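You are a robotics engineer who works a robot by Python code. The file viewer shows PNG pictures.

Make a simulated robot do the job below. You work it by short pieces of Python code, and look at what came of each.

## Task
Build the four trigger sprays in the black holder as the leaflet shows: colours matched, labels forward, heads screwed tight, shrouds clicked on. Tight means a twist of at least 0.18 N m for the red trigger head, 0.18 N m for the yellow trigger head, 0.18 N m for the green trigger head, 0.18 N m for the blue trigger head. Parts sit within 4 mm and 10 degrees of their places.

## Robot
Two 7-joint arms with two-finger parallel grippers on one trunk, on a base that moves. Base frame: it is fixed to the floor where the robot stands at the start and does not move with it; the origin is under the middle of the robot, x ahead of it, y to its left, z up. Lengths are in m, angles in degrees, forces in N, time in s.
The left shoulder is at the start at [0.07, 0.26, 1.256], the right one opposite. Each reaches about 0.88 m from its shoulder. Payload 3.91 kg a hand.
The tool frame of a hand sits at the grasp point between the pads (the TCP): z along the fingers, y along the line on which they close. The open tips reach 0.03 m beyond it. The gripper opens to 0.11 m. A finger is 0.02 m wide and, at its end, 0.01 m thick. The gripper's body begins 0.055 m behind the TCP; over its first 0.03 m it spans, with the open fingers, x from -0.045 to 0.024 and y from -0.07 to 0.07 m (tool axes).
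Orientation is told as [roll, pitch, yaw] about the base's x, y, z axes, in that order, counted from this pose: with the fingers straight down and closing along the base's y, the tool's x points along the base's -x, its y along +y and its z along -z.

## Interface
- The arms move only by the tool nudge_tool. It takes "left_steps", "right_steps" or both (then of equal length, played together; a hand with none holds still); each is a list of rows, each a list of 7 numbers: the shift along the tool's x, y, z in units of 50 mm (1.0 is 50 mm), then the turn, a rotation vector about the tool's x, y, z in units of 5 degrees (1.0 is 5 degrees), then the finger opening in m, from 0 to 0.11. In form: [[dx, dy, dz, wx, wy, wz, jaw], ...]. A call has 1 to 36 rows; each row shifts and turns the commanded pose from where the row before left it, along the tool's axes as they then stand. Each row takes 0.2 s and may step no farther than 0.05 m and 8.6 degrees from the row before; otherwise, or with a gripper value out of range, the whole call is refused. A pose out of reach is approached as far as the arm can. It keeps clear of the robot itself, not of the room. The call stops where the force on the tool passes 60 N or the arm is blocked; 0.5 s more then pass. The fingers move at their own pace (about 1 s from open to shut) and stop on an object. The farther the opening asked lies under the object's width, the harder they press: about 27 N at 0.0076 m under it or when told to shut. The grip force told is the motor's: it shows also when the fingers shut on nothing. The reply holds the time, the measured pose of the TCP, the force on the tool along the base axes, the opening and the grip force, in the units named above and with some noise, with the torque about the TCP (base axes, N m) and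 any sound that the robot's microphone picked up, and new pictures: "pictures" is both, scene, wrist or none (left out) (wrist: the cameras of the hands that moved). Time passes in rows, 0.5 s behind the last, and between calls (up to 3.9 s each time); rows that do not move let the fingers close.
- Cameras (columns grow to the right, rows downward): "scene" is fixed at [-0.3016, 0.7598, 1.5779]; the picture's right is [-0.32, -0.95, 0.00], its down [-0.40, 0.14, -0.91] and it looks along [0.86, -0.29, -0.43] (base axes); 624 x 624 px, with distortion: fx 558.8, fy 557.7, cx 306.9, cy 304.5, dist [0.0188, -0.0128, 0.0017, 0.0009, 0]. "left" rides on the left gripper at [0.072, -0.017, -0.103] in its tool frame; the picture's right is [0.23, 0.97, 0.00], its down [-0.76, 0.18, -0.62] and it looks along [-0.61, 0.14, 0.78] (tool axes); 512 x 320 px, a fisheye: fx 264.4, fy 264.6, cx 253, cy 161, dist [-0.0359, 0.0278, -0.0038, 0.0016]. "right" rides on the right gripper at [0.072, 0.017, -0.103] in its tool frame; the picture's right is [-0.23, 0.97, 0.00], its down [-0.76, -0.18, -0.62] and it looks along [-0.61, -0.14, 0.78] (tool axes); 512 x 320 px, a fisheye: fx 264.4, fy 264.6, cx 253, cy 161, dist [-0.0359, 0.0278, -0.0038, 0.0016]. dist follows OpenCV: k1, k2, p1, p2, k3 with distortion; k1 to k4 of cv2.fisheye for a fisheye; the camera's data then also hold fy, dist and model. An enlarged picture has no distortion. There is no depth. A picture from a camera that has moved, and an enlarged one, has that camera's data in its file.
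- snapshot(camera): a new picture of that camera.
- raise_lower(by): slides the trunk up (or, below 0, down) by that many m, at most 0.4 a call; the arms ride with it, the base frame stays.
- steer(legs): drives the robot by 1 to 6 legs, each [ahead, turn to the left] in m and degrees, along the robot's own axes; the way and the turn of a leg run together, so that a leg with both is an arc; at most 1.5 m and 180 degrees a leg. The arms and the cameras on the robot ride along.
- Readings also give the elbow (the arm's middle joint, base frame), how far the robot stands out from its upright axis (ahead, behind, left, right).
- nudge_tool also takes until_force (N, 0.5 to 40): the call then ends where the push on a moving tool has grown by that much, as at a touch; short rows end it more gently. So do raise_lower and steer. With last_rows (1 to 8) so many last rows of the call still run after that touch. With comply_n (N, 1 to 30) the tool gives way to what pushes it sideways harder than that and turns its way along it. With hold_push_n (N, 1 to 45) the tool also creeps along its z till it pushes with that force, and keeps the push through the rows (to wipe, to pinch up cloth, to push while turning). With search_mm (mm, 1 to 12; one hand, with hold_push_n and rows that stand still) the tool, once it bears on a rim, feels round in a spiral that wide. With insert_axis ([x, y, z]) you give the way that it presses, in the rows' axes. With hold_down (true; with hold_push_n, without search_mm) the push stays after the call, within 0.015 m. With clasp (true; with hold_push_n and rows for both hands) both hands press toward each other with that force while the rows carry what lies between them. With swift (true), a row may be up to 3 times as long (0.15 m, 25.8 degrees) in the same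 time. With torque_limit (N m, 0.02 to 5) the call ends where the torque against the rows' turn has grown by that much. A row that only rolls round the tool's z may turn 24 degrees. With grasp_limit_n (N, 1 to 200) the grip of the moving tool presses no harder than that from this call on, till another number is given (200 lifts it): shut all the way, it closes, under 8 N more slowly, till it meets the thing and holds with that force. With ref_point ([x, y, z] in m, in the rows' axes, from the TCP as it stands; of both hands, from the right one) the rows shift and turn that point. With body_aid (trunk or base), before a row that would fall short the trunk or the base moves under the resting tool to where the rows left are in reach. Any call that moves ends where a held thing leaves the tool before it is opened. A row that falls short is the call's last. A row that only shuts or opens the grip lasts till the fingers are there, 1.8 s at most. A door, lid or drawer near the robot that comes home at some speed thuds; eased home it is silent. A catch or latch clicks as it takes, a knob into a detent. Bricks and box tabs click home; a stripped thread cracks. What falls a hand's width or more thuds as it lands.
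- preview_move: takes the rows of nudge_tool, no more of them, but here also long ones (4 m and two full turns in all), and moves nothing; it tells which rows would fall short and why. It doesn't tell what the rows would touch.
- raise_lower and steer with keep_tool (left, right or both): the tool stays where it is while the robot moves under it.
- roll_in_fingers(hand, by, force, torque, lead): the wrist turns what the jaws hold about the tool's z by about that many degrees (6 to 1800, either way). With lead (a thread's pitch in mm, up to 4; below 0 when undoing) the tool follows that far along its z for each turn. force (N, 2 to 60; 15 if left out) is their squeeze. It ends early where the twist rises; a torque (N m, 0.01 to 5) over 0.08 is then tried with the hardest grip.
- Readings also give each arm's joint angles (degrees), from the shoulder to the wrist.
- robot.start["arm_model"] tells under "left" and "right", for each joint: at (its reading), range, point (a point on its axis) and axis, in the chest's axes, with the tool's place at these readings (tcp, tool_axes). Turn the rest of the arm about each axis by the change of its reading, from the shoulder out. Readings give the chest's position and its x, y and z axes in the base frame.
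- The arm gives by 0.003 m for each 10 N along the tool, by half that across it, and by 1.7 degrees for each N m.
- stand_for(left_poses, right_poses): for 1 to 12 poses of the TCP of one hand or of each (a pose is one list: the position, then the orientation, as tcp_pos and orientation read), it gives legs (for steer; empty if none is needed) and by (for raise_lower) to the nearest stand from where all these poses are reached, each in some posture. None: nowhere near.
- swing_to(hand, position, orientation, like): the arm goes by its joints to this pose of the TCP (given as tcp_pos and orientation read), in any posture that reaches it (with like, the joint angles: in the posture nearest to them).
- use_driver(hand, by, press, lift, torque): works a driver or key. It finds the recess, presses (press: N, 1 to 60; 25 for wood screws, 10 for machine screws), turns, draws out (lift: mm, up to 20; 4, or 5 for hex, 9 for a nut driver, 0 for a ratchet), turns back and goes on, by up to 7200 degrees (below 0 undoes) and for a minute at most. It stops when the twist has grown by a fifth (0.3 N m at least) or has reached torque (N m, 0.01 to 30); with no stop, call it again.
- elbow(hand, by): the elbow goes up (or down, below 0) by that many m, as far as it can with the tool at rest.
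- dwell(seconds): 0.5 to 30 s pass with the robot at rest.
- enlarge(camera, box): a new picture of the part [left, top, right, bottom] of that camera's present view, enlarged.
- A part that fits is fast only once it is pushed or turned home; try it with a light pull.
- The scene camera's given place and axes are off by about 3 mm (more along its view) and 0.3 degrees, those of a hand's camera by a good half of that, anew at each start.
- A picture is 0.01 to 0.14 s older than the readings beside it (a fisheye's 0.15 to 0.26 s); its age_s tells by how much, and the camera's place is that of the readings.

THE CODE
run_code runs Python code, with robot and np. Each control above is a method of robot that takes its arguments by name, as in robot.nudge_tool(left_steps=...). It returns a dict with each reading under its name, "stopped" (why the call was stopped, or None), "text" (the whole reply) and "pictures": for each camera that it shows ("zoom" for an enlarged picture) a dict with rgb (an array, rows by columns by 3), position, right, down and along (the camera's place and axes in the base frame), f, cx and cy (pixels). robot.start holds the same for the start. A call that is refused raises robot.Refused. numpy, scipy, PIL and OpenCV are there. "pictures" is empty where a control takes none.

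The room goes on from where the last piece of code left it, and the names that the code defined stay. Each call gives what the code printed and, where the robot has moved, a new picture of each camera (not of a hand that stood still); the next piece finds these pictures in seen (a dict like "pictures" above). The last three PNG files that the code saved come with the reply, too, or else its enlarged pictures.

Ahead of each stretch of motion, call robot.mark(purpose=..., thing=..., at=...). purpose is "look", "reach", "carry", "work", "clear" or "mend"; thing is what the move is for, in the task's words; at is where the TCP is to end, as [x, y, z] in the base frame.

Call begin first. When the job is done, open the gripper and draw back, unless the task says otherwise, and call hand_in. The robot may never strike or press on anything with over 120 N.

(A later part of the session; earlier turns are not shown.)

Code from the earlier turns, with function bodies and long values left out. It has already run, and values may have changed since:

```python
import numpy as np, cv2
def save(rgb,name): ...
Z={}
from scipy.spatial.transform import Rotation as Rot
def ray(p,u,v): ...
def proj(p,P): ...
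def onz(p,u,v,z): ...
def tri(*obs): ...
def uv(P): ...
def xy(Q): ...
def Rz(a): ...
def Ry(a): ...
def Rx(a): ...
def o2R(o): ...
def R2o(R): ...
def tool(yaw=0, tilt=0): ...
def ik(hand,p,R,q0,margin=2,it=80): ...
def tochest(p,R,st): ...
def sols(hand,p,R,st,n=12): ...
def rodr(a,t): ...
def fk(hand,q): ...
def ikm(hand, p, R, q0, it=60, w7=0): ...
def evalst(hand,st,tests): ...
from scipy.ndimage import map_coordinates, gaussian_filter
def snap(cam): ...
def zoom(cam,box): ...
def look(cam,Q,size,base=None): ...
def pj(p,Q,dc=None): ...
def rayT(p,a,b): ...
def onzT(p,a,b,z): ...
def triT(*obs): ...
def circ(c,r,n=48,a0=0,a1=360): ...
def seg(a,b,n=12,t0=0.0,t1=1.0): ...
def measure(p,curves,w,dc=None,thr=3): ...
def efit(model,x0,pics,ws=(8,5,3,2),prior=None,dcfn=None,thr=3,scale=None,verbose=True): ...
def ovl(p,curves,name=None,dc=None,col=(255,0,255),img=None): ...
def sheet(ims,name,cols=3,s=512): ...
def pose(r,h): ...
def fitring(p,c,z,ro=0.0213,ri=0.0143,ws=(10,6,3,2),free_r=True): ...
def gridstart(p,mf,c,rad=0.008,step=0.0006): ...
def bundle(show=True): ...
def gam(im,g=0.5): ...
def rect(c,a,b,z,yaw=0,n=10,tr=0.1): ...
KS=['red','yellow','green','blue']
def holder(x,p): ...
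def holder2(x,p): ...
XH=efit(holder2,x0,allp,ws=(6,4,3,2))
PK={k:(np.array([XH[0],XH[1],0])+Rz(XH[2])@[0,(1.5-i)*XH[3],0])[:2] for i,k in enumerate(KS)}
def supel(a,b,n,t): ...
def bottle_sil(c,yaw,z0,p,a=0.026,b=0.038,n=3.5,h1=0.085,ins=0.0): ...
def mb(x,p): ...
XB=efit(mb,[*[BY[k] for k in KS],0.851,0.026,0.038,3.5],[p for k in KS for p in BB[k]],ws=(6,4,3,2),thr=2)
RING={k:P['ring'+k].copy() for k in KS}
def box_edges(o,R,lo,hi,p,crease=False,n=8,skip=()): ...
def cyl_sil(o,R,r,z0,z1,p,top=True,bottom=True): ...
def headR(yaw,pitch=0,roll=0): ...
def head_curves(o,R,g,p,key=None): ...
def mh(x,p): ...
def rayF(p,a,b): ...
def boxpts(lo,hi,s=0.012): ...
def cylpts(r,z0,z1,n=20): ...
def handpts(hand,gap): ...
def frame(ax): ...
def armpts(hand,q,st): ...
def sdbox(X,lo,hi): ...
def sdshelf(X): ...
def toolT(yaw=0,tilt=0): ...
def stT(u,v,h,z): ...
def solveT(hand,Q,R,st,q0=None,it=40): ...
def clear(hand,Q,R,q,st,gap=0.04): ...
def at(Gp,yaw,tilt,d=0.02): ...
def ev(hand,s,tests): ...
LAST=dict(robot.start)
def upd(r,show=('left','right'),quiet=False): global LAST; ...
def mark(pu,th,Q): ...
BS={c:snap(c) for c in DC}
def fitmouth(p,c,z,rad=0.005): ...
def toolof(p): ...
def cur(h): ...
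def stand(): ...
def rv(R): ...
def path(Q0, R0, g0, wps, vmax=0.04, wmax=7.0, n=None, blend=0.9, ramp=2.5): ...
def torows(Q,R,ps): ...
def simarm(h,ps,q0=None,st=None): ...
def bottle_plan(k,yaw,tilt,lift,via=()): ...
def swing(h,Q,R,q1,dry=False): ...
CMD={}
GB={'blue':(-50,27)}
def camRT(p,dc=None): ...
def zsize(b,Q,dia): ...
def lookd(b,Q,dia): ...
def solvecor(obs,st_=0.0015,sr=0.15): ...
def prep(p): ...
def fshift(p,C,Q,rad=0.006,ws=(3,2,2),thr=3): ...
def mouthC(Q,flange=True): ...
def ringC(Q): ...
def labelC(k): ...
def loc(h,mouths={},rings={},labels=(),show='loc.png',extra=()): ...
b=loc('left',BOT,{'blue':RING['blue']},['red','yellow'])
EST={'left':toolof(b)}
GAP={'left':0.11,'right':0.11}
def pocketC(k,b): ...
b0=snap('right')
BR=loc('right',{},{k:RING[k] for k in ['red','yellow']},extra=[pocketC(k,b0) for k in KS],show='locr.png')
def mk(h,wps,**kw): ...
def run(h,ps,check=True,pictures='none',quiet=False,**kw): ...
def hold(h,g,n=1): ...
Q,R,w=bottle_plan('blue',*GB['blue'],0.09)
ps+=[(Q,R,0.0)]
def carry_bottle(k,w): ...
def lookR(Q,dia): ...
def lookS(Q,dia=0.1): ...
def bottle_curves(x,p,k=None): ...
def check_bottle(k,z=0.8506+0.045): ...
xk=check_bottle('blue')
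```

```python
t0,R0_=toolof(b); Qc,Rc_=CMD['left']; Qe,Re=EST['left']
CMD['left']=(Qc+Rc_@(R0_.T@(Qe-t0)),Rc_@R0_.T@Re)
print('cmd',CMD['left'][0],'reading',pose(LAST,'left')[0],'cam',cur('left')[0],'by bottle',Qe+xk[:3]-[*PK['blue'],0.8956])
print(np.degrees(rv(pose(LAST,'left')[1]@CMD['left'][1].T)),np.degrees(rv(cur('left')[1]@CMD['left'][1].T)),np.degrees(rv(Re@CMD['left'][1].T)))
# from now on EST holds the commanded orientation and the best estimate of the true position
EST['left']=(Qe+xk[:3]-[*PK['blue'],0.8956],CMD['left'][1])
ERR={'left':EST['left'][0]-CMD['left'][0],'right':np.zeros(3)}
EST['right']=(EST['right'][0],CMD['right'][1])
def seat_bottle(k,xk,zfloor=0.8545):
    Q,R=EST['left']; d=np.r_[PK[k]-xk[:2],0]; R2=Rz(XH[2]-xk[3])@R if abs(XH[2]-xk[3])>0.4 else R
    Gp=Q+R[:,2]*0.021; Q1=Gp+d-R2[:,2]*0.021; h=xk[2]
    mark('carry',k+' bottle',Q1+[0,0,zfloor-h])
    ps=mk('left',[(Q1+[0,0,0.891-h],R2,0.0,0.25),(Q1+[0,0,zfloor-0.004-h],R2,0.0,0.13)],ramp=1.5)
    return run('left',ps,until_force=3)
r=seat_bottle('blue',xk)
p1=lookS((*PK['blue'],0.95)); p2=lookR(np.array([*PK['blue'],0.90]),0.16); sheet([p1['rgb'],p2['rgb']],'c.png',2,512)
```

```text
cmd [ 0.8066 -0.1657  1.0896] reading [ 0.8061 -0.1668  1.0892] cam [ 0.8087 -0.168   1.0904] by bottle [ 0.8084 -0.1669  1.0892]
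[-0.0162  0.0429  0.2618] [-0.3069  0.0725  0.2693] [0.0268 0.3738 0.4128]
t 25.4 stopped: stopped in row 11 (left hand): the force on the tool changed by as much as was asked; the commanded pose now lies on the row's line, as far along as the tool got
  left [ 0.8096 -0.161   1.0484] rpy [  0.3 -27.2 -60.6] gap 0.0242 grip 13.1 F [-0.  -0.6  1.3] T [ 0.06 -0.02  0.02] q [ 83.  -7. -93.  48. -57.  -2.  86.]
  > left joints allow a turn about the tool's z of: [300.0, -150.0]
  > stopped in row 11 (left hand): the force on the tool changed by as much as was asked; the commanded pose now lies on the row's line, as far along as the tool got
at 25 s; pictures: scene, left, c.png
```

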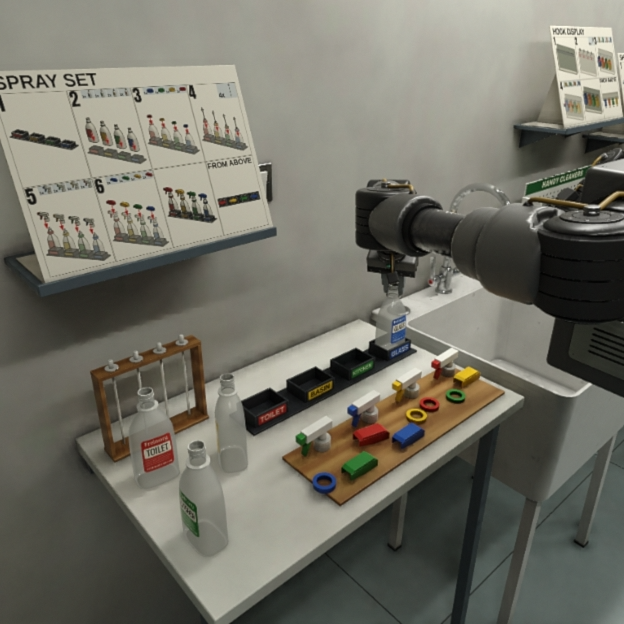

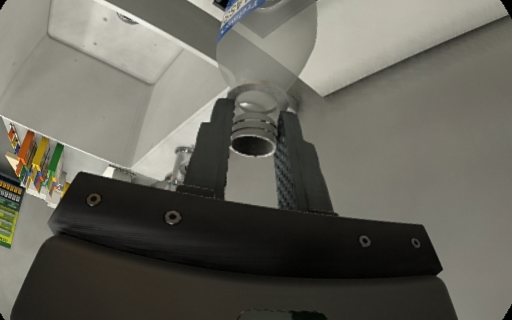

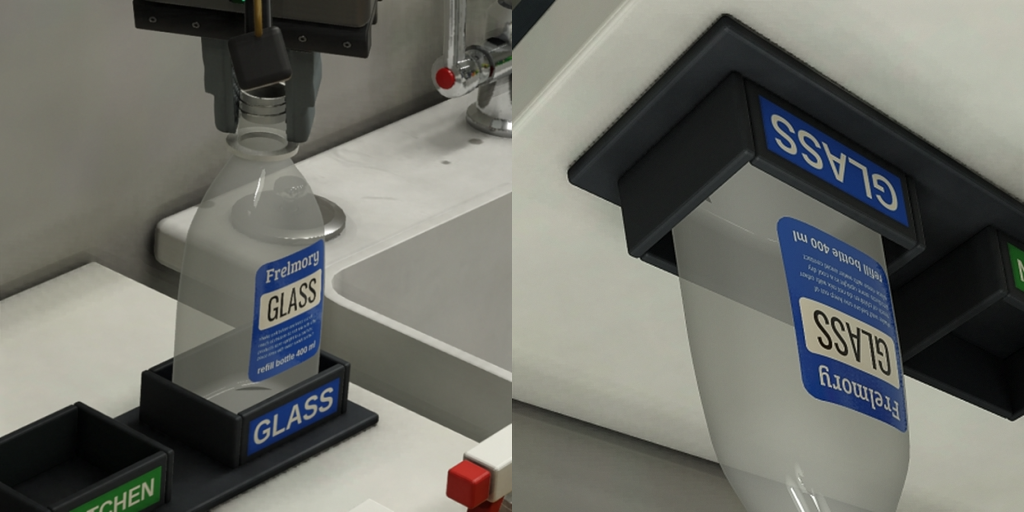

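```python
import re
def meas(h):
    a=pose(LAST,h); c=cur(h); return (a[0]+c[0])/2,a[1]
def run(h,ps,check=True,pictures='none',quiet=False,**kw):
    Q0,R0=EST[h]; rows=torows(Q0,R0,ps)
    if check and len(rows)>2:
        t=robot.preview_move(**{h+'_steps':rows[:36]})['text']
        if 'every row is in reach' not in t: print('PREVIEW',t); raise SystemError('short')
    nch=int(np.ceil(len(rows)/36)); sz=int(np.ceil(len(rows)/nch))
    for i in range(0,len(rows),sz):
        r=upd(robot.nudge_tool(**{h+'_steps':rows[i:i+sz]},pictures=pictures,**kw),(h,),quiet)
        if r['stopped']: break
    if not r['stopped'] and 'hold_push_n' not in kw and 'comply_n' not in kw: EST[h]=ps[-1][:2]; GAP[h]=ps[-1][2]
    else:
        t,Rm=meas(h); t=t+ERR[h]; al=[(Q0,R0,GAP[h])]+list(ps); best=None
        for a,b_ in zip(al[:-1],al[1:]):
            for f in np.linspace(0,1,21):
                Qf=a[0]+(b_[0]-a[0])*f; Rf=a[1]@Rot.from_rotvec(rv(a[1].T@b_[1])*f).as_matrix()
                d=np.linalg.norm(Qf-t)+0.1*np.linalg.norm(rv(Rf.T@Rm))
                if best is None or d<best[0]: best=(d,Qf,Rf,b_[2])
        EST[h]=(best[1] if 'hold_push_n' not in kw and 'comply_n' not in kw else t,best[2]); GAP[h]=best[3]
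        print('  est',EST[h][0],'meas',t)
    return r
def rebase(h):
    # drop the local correction: EST goes back to the robot's own commanded position
    EST[h]=(EST[h][0]-ERR[h],EST[h][1]); ERR[h]=np.zeros(3)
def setpos(h,t):
    ERR[h]=ERR[h]+t-EST[h][0]; EST[h]=(np.array(t),EST[h][1]); print('  err mm',(ERR[h]*1000).round(1))
EST['left']=(np.array([0.8105,-0.1619,1.0482]),CMD['left'][1])
def release(h,thing,g=0.05,back=0.02,up=0.045):
    Q,R=EST[h]; mark('clear',thing,Q-R[:,2]*back+[0,0,up])
    run(h,hold(h,g),quiet=True); rebase(h); Q,R=EST[h]
    return (Q-R[:,2]*back+[0,0,up],R,g)
GB['green']=(-115,15)
Q,R,w=bottle_plan('green',*GB['green'],0.09,via=[(0.5,(0.66,0.22))])
w0=release('left','blue bottle')
mark('reach','green bottle',Q)
ps=mk('left',[w0,((0.68,0.15,1.125),toolT(-85,22),0.05),(Q+[0,0,0.06]-R[:,2]*0.01,R,0.05),(Q,R,0.046,0.5)],blend=1.2); simarm('left',ps)
r=run('left',ps+[(Q,R,0.0)],grasp_limit_n=15)
```

```text
sim left 25 rows; err 0.000 margin 7 hand-shelf 0.068 arm-shelf 0.091 q7 -11..99 end q [ 104.   68. -126.   80.  -71.   24.  -11.]
t 32.9 stopped: None
  left [0.6168 0.5088 1.0434] rpy [  -0.1  -15.  -115.1] gap 0.0245 grip 13.0 F [ 0.5 -0.5  0.3] T [0.02 0.04 0.  ] q [ 106.   67. -128.   81.  -70.   24.  -10.]
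  > left joints allow a turn about the tool's z of: [160.0, -180.0]
at 33 s; pictures: scene, left
```

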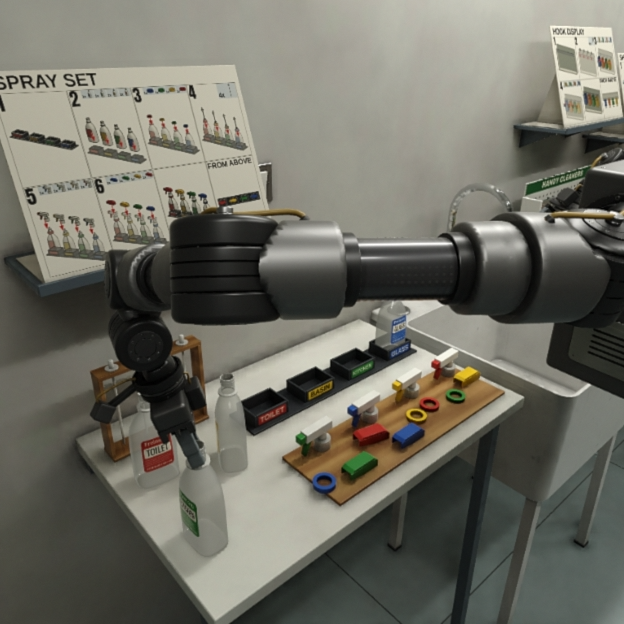

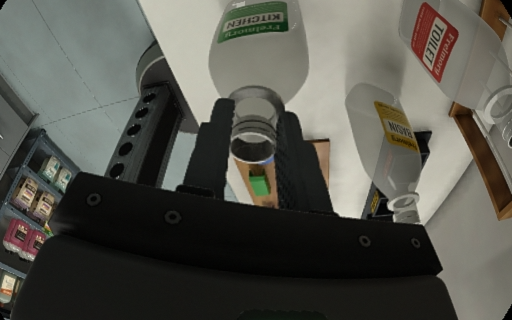

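```python
Q,R,w=bottle_plan('green',*GB['green'],0.09,via=[(0.5,(0.625,0.24))])
r=carry_bottle('green',w)
xk=check_bottle('green')
```

```text
sim left 21 rows; err 0.000 margin 5 hand-shelf 0.057 arm-shelf 0.103 q7 -11..139 end q [ 100.    0. -117.   67.  -58.    9.  138.]
t 37.8 stopped: None
  left [ 0.8106 -0.0324  1.0881] rpy [ -0.  -14.8 -25.8] gap 0.0245 grip 15.8 F [0.3 0.5 0.4] T [-0.03 -0.01  0.04] q [  97.    1. -110.   65.  -64.    5.  133.]
  > left joints allow a turn about the tool's z of: [330.0, -50.0]
start [ 4.2343 -1.2455 -0.4959] [0.1, 0.1]
n [70, 70, 49, 47] rms 0.67
offset mm [ 4.2 -1.3 -0.5] yaw -0.6 lean [-0.05  0.06]
at 38 s; pictures: scene, left, c.png
```

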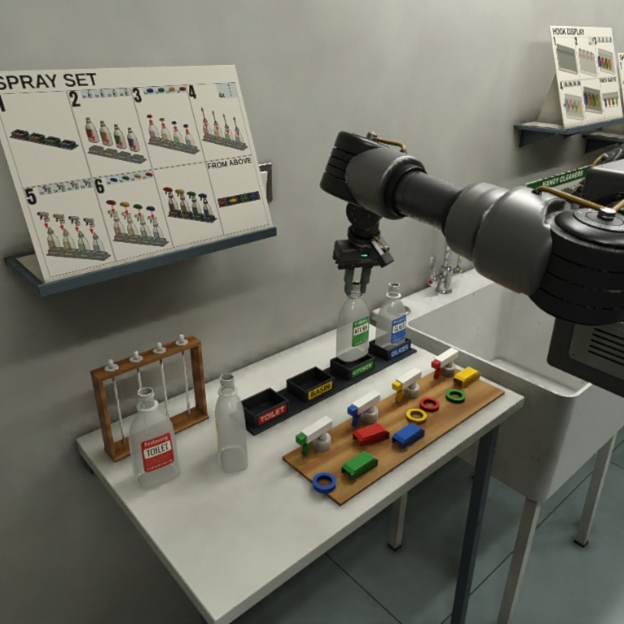

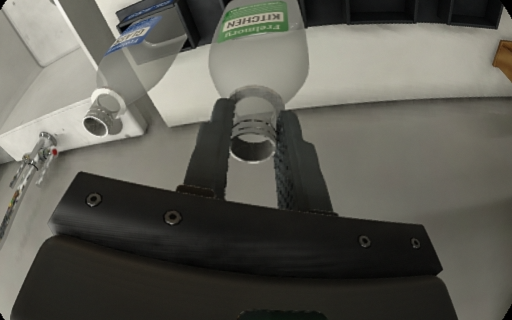

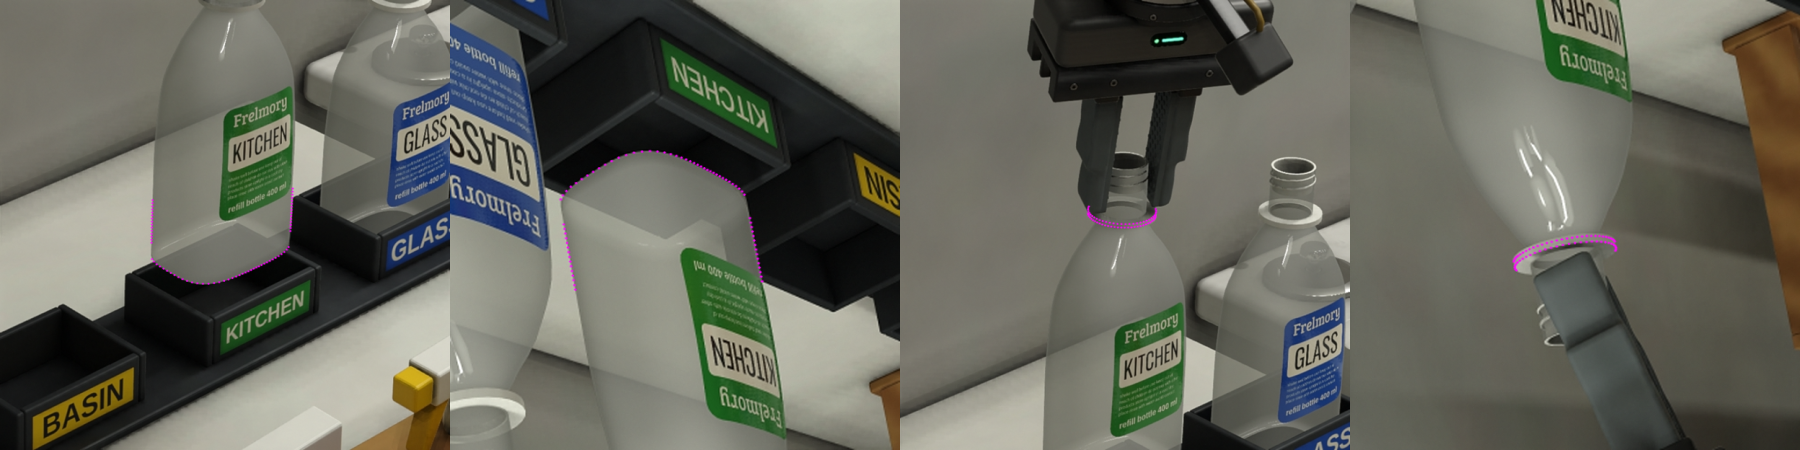

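```python
r=seat_bottle('green',xk)
for yaw,tilt in [(-140,0),(-130,0),(-122,5)]:
    Q,R,w=bottle_plan('yellow',yaw,tilt,0.047,via=[(0.85,(0.735,0.13))])
    Q0,R0=EST['left']; print(yaw,tilt)
    ps=mk('left',[(Q0-R0[:,2]*0.02+[0,0,0.025],R0,0.05),((0.715,0.13,1.095),toolT(-70,5),0.05),(Q+[-0.005,0,0.04],R,0.05),(Q,R,0.046,0.5)],blend=1.2); q=simarm('left',ps)
    simarm('left',path(Q,R,0,w),q)
```

```text
t 40.4 stopped: stopped in row 10 (left hand): the force on the tool changed by as much as was asked; the commanded pose now lies on the row's line, as far along as the tool got
  left [ 0.8067 -0.0297  1.0502] rpy [  0.1 -14.7 -25.4] gap 0.0245 grip 16.1 F [0.  0.1 0.3] T [-0.02  0.03  0.02] q [  93.    1. -111.   64.  -62.    2.  133.]
  > left joints allow a turn about the tool's z of: [330.0, -60.0]
  > stopped in row 10 (left hand): the force on the tool changed by as much as was asked; the commanded pose now lies on the row's line, as far along as the tool got
  est [ 0.8059 -0.0309  1.0499] meas [ 0.8071 -0.0296  1.0498]
-140 0
  sim left 23 rows; err 0.000 margin 17 hand-shelf 0.036 arm-shelf 0.029 q7 -10..137 end q [ 101.   44. -124.   81.  -65.   12.  -10.]
  sim left 21 rows; err 0.000 margin 16 hand-shelf 0.027 arm-shelf 0.028 q7 -10..126 end q [ 102.    6. -127.   60.  -65.   28.  126.]
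-130 0
  sim left 21 rows; err 0.000 margin 17 hand-shelf 0.045 arm-shelf 0.029 q7 0..137 end q [ 101.   44. -124.   81.  -65.   12.    0.]
  sim left 21 rows; err 0.000 margin 16 hand-shelf 0.037 arm-shelf 0.028 q7 0..136 end q [ 102.    6. -127.   60.  -65.   28.  136.]
-122 5
  sim left 20 rows; err 0.000 margin 17 hand-shelf 0.047 arm-shelf 0.019 q7 5..137 end q [ 101.   43. -124.   77.  -65.   18.    5.]
  sim left 21 rows; err 0.000 margin 17 hand-shelf 0.039 arm-shelf 0.019 q7 5..149 end q [ 103.   10. -123.   68.  -63.   19.  149.]
at 40 s; pictures: scene, left
```

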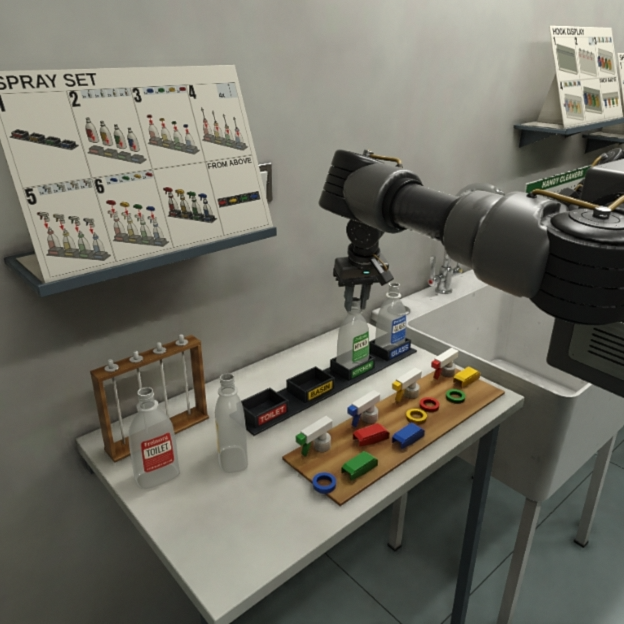

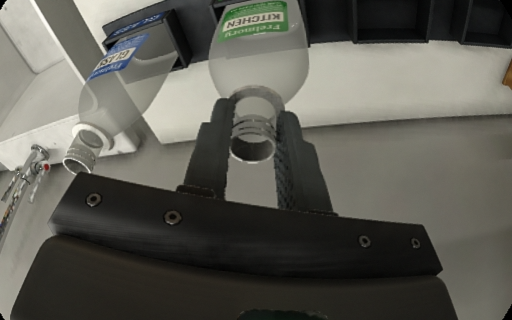

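```python
Q,R,w=bottle_plan('yellow',-130,0,0.047,via=[(0.85,(0.735,0.13))])
w0=release('left','green bottle',up=0.025)
mark('reach','yellow bottle',Q)
ps=mk('left',[w0,((0.715,0.13,1.097),toolT(-70,5),0.05),(Q+[-0.003,0,0.045],R,0.05),(Q,R,0.046,0.5)],blend=1.0); simarm('left',ps)
r=run('left',ps+[(Q,R,0.0)],grasp_limit_n=15)
assert 0.022<r['left_finger_gap']<0.027
r=carry_bottle('yellow',w)
xk=check_bottle('yellow')
```

```text
sim left 22 rows; err 0.000 margin 17 hand-shelf 0.041 arm-shelf 0.029 q7 0..137 end q [ 101.   44. -124.   81.  -65.   12.    0.]
t 47.3 stopped: None
  left [0.7414 0.3665 1.0442] rpy [  -0.1    0.1 -130.2] gap 0.0244 grip 12.7 F [-0.1  0.2 -0.7] T [0.04 0.04 0.  ] q [ 102.   43. -126.   81.  -64.   13.    0.]
  > left joints allow a turn about the tool's z of: [180.0, -180.0]
  sim left 21 rows; err 0.000 margin 16 hand-shelf 0.039 arm-shelf 0.028 q7 0..136 end q [ 103.    6. -127.   60.  -65.   28.  136.]
t 51.8 stopped: None
  left [0.8157 0.1011 1.0892] rpy [ -0.    0.1 -12.2] gap 0.0243 grip 13.6 F [ 0.5 -0.3  1.5] T [0.01 0.04 0.  ] q [  98.    7. -115.   54.  -75.   20.  128.]
  > left joints allow a turn about the tool's z of: [320.0, -50.0]
start [2.436  1.323  0.7345] [0.5, 0.5]
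n [70, 66, 49, 47] rms 0.83
offset mm [2.2 1.7 0.8] yaw 0.2 lean [-0.08 -0.11]
at 52 s; pictures: scene, left, c.png
```

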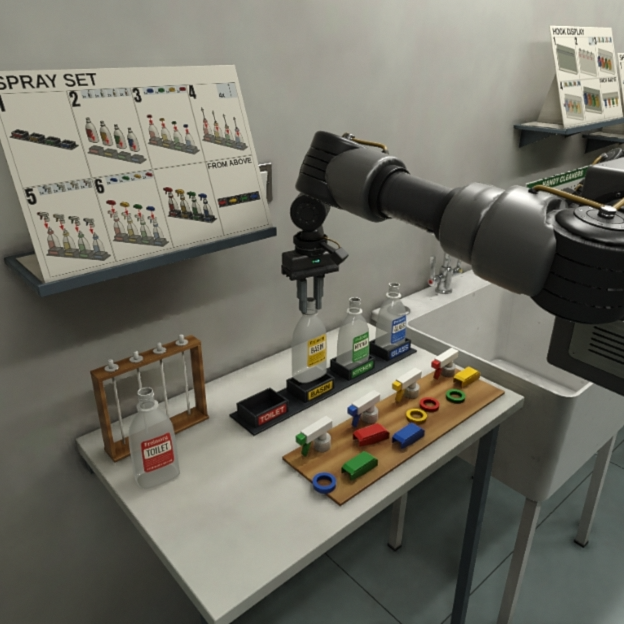

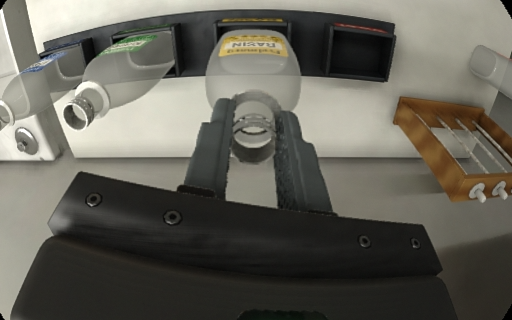

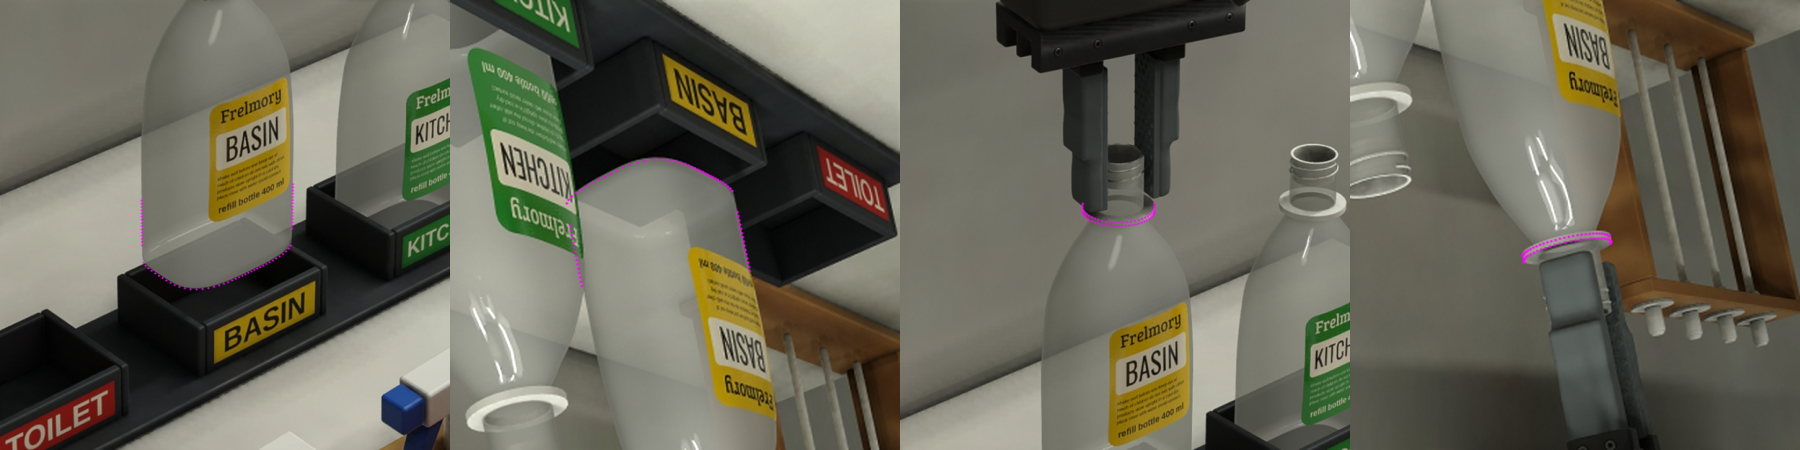

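```python
r=seat_bottle('yellow',xk)
assert r['stopped'] and EST['left'][0][2]<1.054
Q,R,w=bottle_plan('red',-20,30,0.047)
w0=release('left','yellow bottle',up=0.012)
mark('reach','red bottle',Q)
Q0,R0=EST['left']
ps=mk('left',[(w0[0]+[-0.015,0,0],w0[1],0.05),((0.755,0.15,1.09),toolT(-15,18),0.05),(Q-R[:,2]*0.045+[-0.012,0,0],R,0.05),(Q,R,0.046,0.5)],blend=1.0); q=simarm('left',ps); simarm('left',path(Q,R,0,w),q)
for k in ['green','blue']:
    c=np.array([*PK[k],1.041]); p1=lookS(c); p2=lookR(c,0.09)
    ob=[(p,*pj(p,fshift(p,mouthC(c),c)[0])[0]) for p in (p1,p2)]; print(k,triT(*ob),PK[k])
```

```text
t 53.3 stopped: stopped in row 5 (left hand): the force on the tool changed by as much as was asked; the commanded pose now lies on the row's line, as far along as the tool got
  left [0.8127 0.0995 1.076 ] rpy [ -0.1   0.  -12.2] gap 0.0243 grip 13.0 F [ 0.1  0.1 -0.6] T [ 0.01 -0.01 -0.01] q [  97.    8. -114.   55.  -74.   19.  129.]
  > left joints allow a turn about the tool's z of: [320.0, -50.0]
  > stopped in row 5 (left hand): the force on the tool changed by as much as was asked; the commanded pose now lies on the row's line, as far along as the tool got
  est [0.8126 0.0996 1.0768] meas [0.813  0.0999 1.0767]
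Traceback (most recent call last):
  File "code46", line 3, in <module>
    assert r['stopped'] and EST['left'][0][2]<1.054
           ^^^^^^^^^^^^^^^^^^^^^^^^^^^^^^^^^^^^^^^^
AssertionError
at 53 s; pictures: scene, left
```

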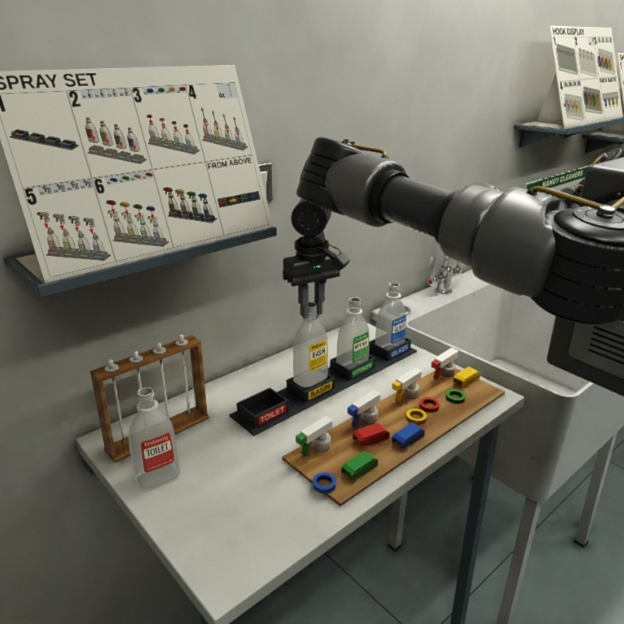

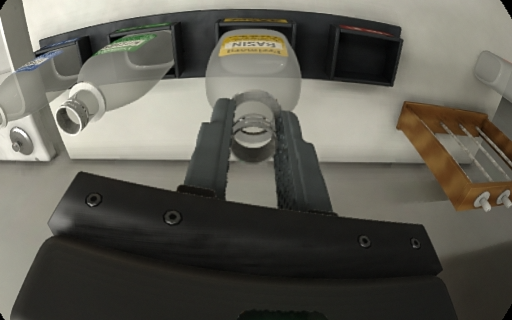

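```python
xk=check_bottle('yellow',0.884)
bl=snap('left'); p=lookd(bl,np.array([*PK['yellow'],0.885]),0.13); p['k']='yellow'
ps_=lookS((*PK['yellow'],0.885)); pr=lookR(np.array([*PK['yellow'],0.885]),0.12)
sheet([gam(p['rgb']),gam(ps_['rgb']),gam(pr['rgb'])],'c2.png',3,600)
```

```text
start [ 2.1638 -2.1064 -0.2705] [0.1, 0.1]
n [70, 66, 51, 59] rms 0.72
offset mm [ 2.4 -2.3 -0.5] yaw 0.6 lean [-0.19 -0.06]
at 53 s; pictures: c.png, c2.png
```

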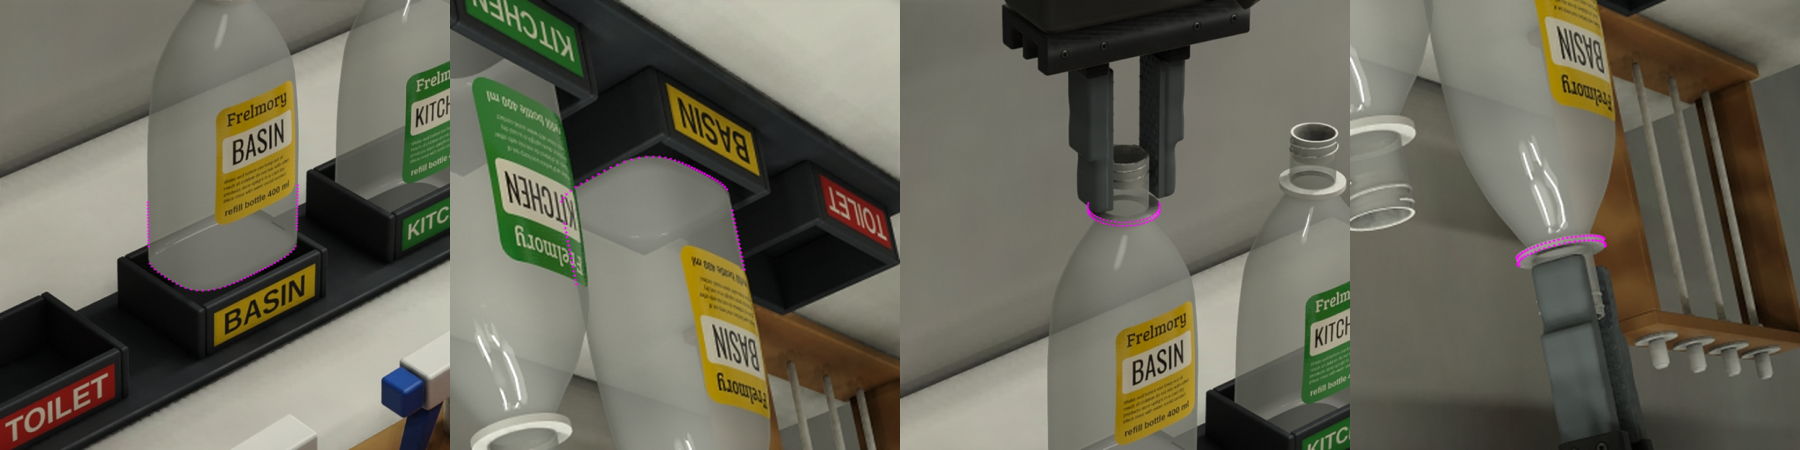

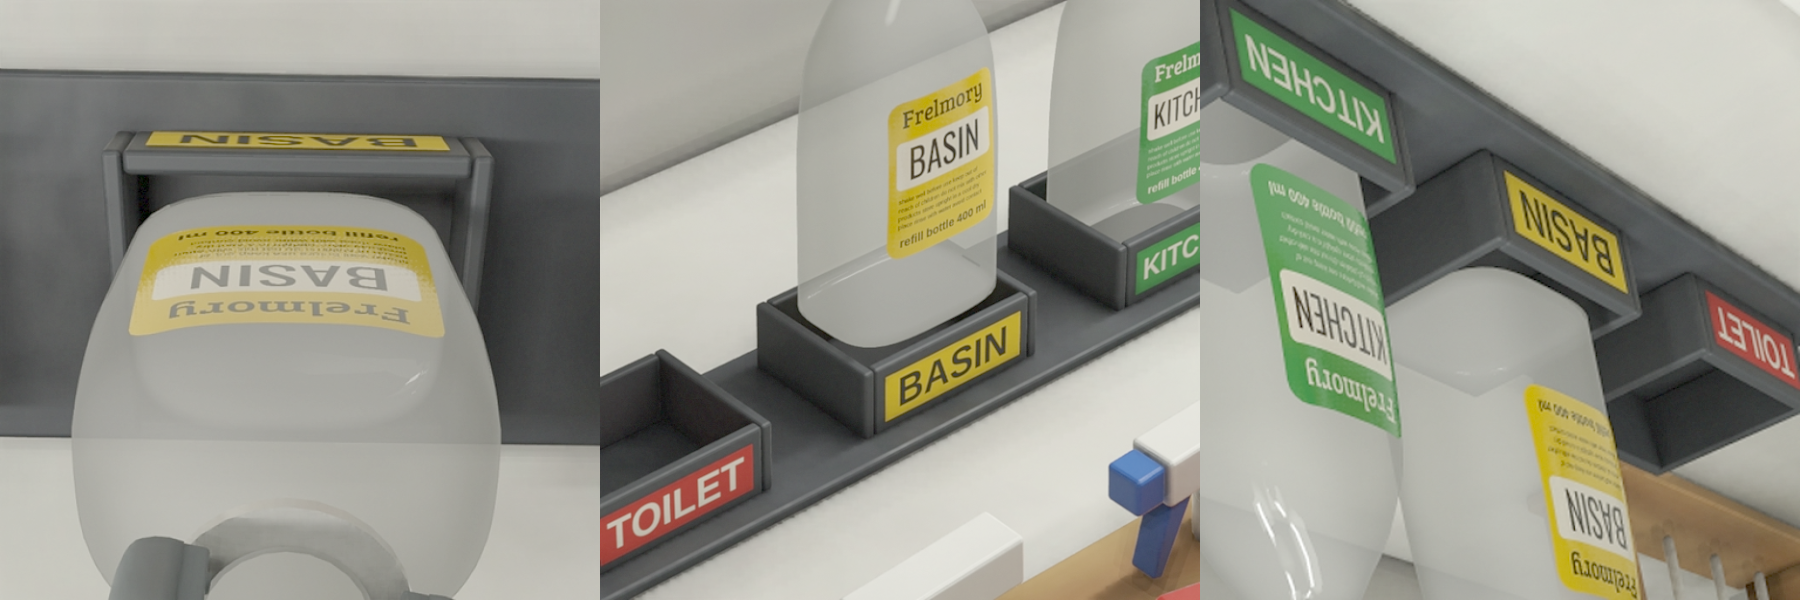

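```python
Q,R=EST['left']; d=np.array([-0.0024,0.0021,0])
mark('mend','yellow bottle',Q+d+[0,0,-0.027])
ps=[(Q+d*0.5+[0,0,0.001],R,0.0),(Q+d+[0,0,0.001],R,0.0)]+path(Q+d+[0,0,0.001],R,0.0,[(Q+d+[0,0,-0.032],R,0.0,0.13)],ramp=1.5)
r=run('left',ps,until_force=3)
```

```text
t 55.8 stopped: stopped in row 10 (left hand): the force on the tool changed by as much as was asked; the commanded pose now lies on the row's line, as far along as the tool got
  left [0.8105 0.1024 1.05  ] rpy [ -0.2   0.1 -12.2] gap 0.0243 grip 13.1 F [-0.4 -0.2  0.2] T [-0.01  0.    0.  ] q [  95.    8. -117.   56.  -70.   19.  131.]
  > left joints allow a turn about the tool's z of: [320.0, -50.0]
  > stopped in row 10 (left hand): the force on the tool changed by as much as was asked; the commanded pose now lies on the row's line, as far along as the tool got
  est [0.8102 0.1017 1.0501] meas [0.8106 0.1033 1.0501]
at 56 s; pictures: scene, left
```

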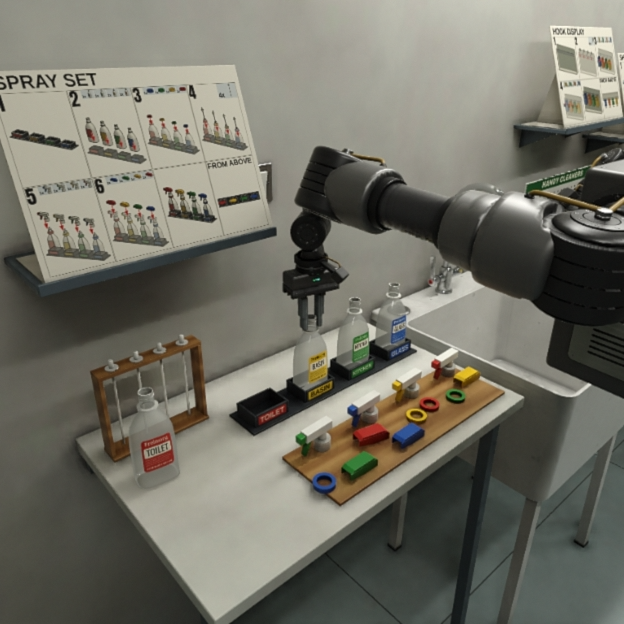

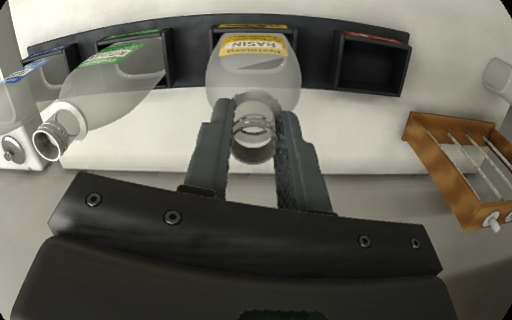

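```python
Q,R,w=bottle_plan('red',-20,30,0.047)
Q0,R0=EST['left']
wp=[(Q0+[-0.012,0,0.03],R0,0.05),((0.755,0.15,1.09),toolT(-15,18),0.05),(Q-R[:,2]*0.045+[-0.012,0,0],R,0.05),(Q,R,0.046,0.5)]
ps=mk('left',wp,blend=1.0); q=simarm('left',ps); simarm('left',path(Q,R,0,w),q)
for k in ['green','blue']:
    c=np.array([*PK[k],1.041]); p1=lookS(c); p2=lookR(c,0.09)
    ob=[(p,*pj(p,fshift(p,mouthC(c),c)[0])[0]) for p in (p1,p2)]; print(k,triT(*ob),PK[k])
```

```text
sim left 18 rows; err 0.000 margin 19 hand-shelf 0.042 arm-shelf 0.026 q7 84..148 end q [  85.   66. -102.   74.  -44.    6.   84.]
  sim left 11 rows; err 0.000 margin 29 hand-shelf 0.041 arm-shelf 0.058 q7 84..132 end q [  96.   44. -107.   98.  -54.  -19.  132.]
green (array([ 0.8147, -0.0334,  1.0409]), [0.2, 0.2]) [ 0.815  -0.0344]
blue (array([ 0.8148, -0.1691,  1.041 ]), [0.2, 0.2]) [ 0.8152 -0.1702]
at 56 s; pictures: 231_zoom.png, 232_zoom.png, 233_zoom.png
```

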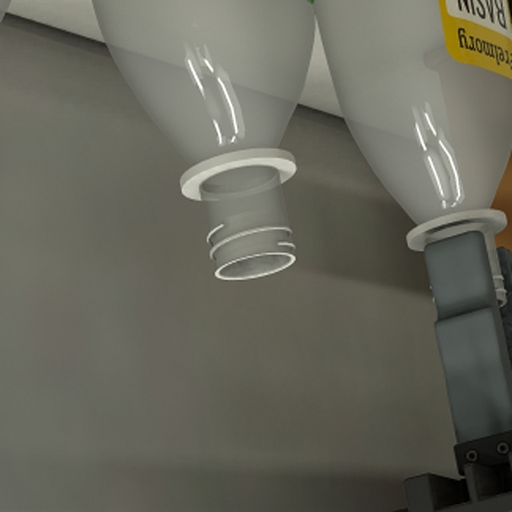

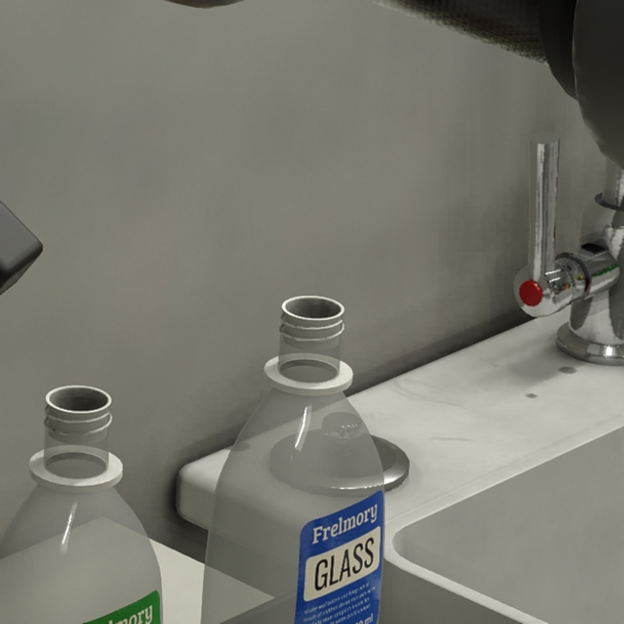

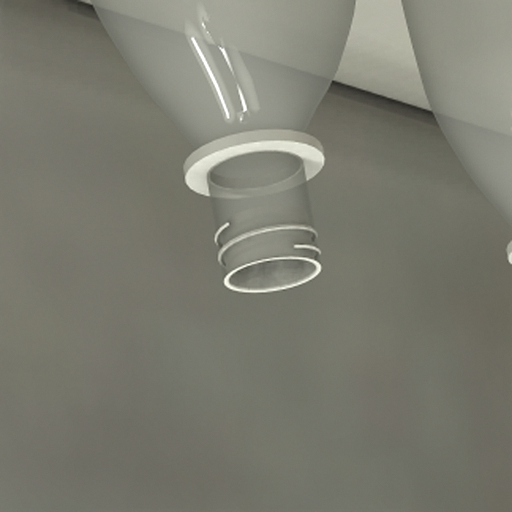

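```python
release('left','yellow bottle',up=0.012)
mark('reach','red bottle',Q)
ps=mk('left',wp,blend=1.0)
r=run('left',ps+[(Q,R,0.0)],grasp_limit_n=15)
assert 0.022<r['left_finger_gap']<0.027
r=carry_bottle('red',w)
def check_bottle2(k,z):
    c=np.array([*PK[k],z]); x0=np.r_[c,XH[2],0,0]; hh=np.array([0,0,1.0346-0.8506-0.0279])
    pics=[lookS(c+[0,0,0.02]),lookR(c+[0,0,0.02],0.16),lookS(c+[0,0,0.15]),lookR(c+[0,0,0.15],0.10)]
    ob=[(p,*pj(p,fshift(p,bottle_curves(x0,p)[3:],c+hh,0.007,thr=2)[0])[0]) for p in pics[2:]]
    c1,e=triT(*ob); print('flange',(c1-c-hh)*1000,e); x0[:3]=c1-hh
    def m(x,p):
        C=bottle_curves(x,p)
        if p is pics[1]: return [C[0][:28],C[1]] if SIDE else [C[0][12:],C[2]]
        return C[:3] if p is pics[0] else C[3:]
    x=efit(m,x0,pics,ws=(4,3,2),thr=2,prior=lambda x:np.array([x[4],x[5]])/1.0)
    sheet([ovl(p,m(x,p)) for p in pics],'c.png',4,450)
    print('offset mm',((x[:3]-c)*1000).round(1),'yaw',round(x[3]-XH[2],1),'lean',x[4:].round(2)); return x
SIDE=1
xk=check_bottle2('red',0.8956)
```

```text
t 62.2 stopped: None
  left [0.7855 0.4996 1.0407] rpy [ -0.  -29.9 -19.8] gap 0.0239 grip 13.3 F [-0.3  0.5 -0.8] T [ 0.    0.   -0.01] q [  93.   65. -116.   75.  -38.    9.   88.]
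  > left joints allow a turn about the tool's z of: [270.0, -90.0]
  sim left 11 rows; err 0.000 margin 29 hand-shelf 0.041 arm-shelf 0.058 q7 86..131 end q [  95.   44. -107.   98.  -54.  -19.  131.]
t 65.1 stopped: None
  left [0.8042 0.2377 1.0849] rpy [  0.2 -30.  -11.4] gap 0.0239 grip 13.0 F [-0.6 -0.1 -1.6] T [-0.01  0.   -0.02] q [  98.   43. -110.   98.  -53.  -18.  133.]
  > left joints allow a turn about the tool's z of: [310.0, -40.0]
flange [3.845  4.5822 3.3393] [1.7, 1.7]
n [16, 34, 48, 45] rms 0.79
offset mm [3.3 6.2 2.6] yaw 1.8 lean [0.8  0.44]
at 65 s; pictures: scene, left, c.png
```

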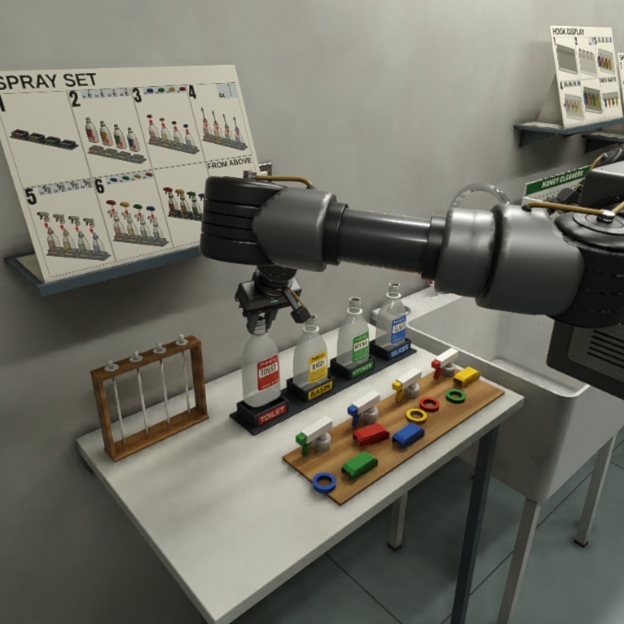

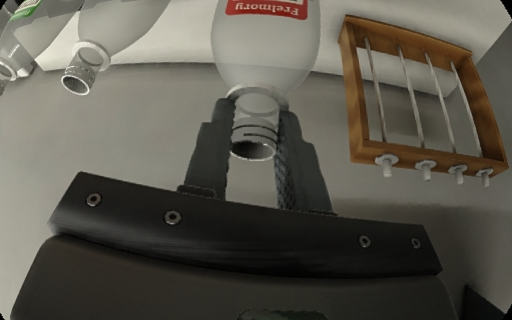

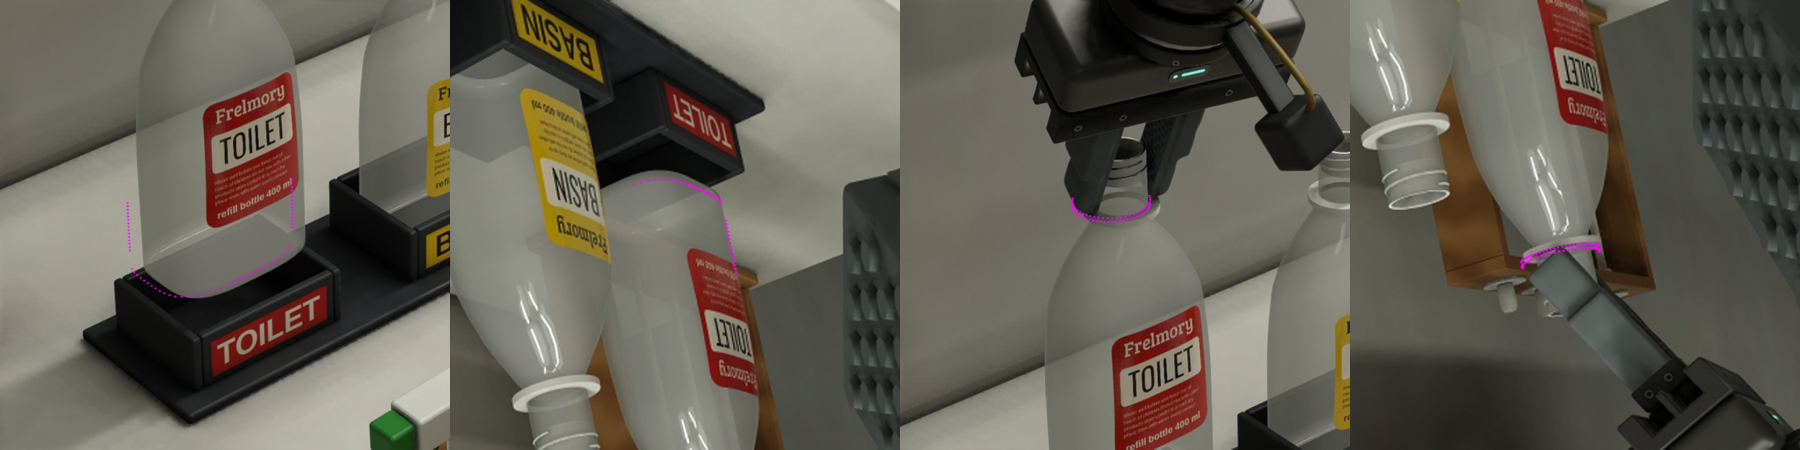

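```python
def grid3(pics,curvefn,rad=0.006,step=0.0007,rz=0.003):
    g=np.arange(-rad,rad+1e-9,step); gz=np.arange(-rz,rz+1e-9,step); D=np.array(np.meshgrid(g,g,gz,indexing='ij')).reshape(3,-1).T; S=np.zeros(len(D))
    for p in pics:
        prep(p); X=np.vstack(curvefn(p)); U0=pj(p,X); J=np.stack([(pj(p,X+e*0.001)-U0)*1000 for e in np.eye(3)])
        U=U0[None]+np.einsum('di,inj->dnj',D,J); S+=map_coordinates(p['_m'],[U[...,1],U[...,0]],order=1).sum(1)
    return D[np.argmax(S)]
c=np.array([*PK['red'],0.8956]); x0=np.r_[c,XH[2],0,0]
pics=[lookS(c+[0,0,0.02]),lookR(c+[0,0,0.02],0.16),lookS(c+[0,0,0.15]),lookR(c+[0,0,0.15],0.10)]
def m(x,p):
    C=bottle_curves(x,p)
    if p is pics[1]: return [C[0][:28],C[1]]
    return C[:3] if p is pics[0] else C[3:]
d=grid3(pics,lambda p:m(x0,p)); print(d); x0[:3]+=d
xk=efit(m,x0,pics,ws=(4,3,2),thr=2,prior=lambda x:np.array([x[4],x[5]])/0.5)
print('offset mm',((xk[:3]-c)*1000).round(1),'yaw',round(xk[3]-XH[2],1),'lean',xk[4:].round(2))
sheet([ovl(p,m(xk,p)) for p in pics],'c.png',4,450)
```

```text
[0.0017 0.0003 0.0005]
n [69, 43, 57, 59] rms 0.76
offset mm [ 1.5 -0.1  0.5] yaw 1.3 lean [-0.37  0.01]
at 65 s; pictures: c.png
```

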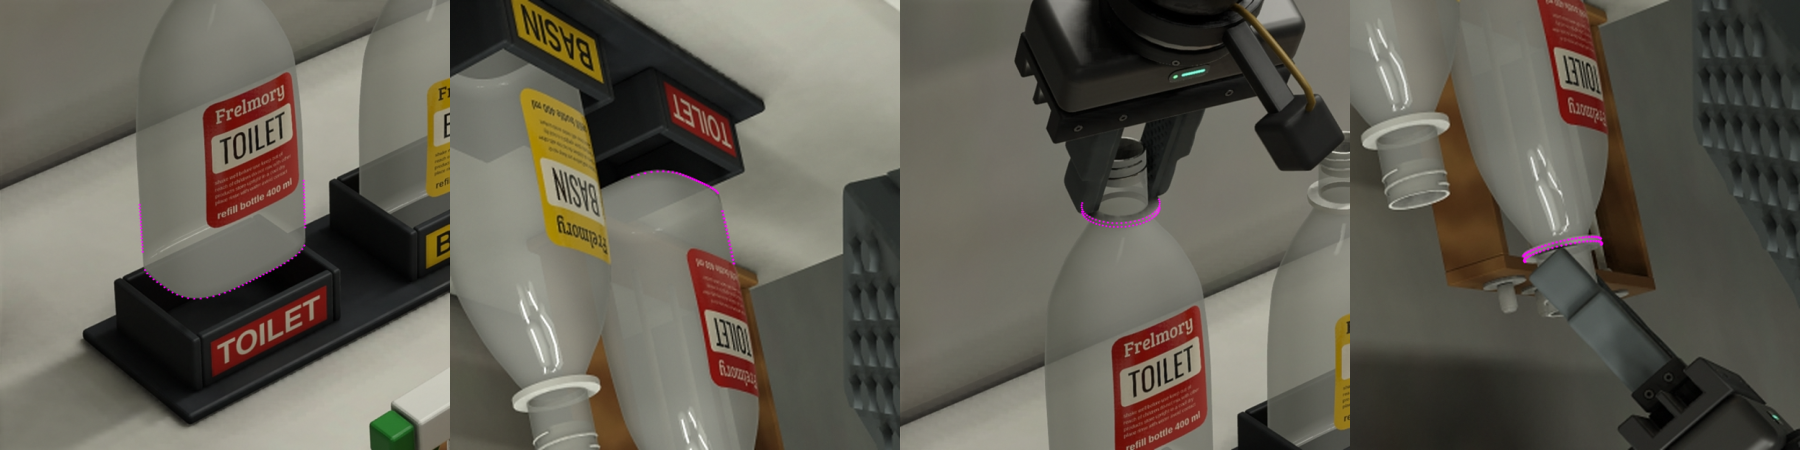

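```python
r=seat_bottle('red',xk)
bl=snap('left')
a=lookd(bl,np.array([0.905,0.363,1.03]),0.07); Z['tubeL']=a
sheet([a['rgb'],lookS((0.905,0.435,0.97))['rgb']],'c.png',2,600)
```

```text
t 67.8 stopped: stopped in row 11 (left hand): the force on the tool changed by as much as was asked; the commanded pose now lies on the row's line, as far along as the tool got
  left [0.8042 0.2402 1.0458] rpy [ -0.3 -29.9 -12.5] gap 0.0239 grip 13.2 F [ 0.1 -0.6 -0.9] T [-0.13 -0.01  0.  ] q [  92.   43. -110.   96.  -48.  -20.  128.]
  > left joints allow a turn about the tool's z of: [310.0, -50.0]
  > stopped in row 11 (left hand): the force on the tool changed by as much as was asked; the commanded pose now lies on the row's line, as far along as the tool got
  est [0.8029 0.2394 1.0462] meas [0.8043 0.2412 1.0463]
at 68 s; pictures: scene, left, c.png
```

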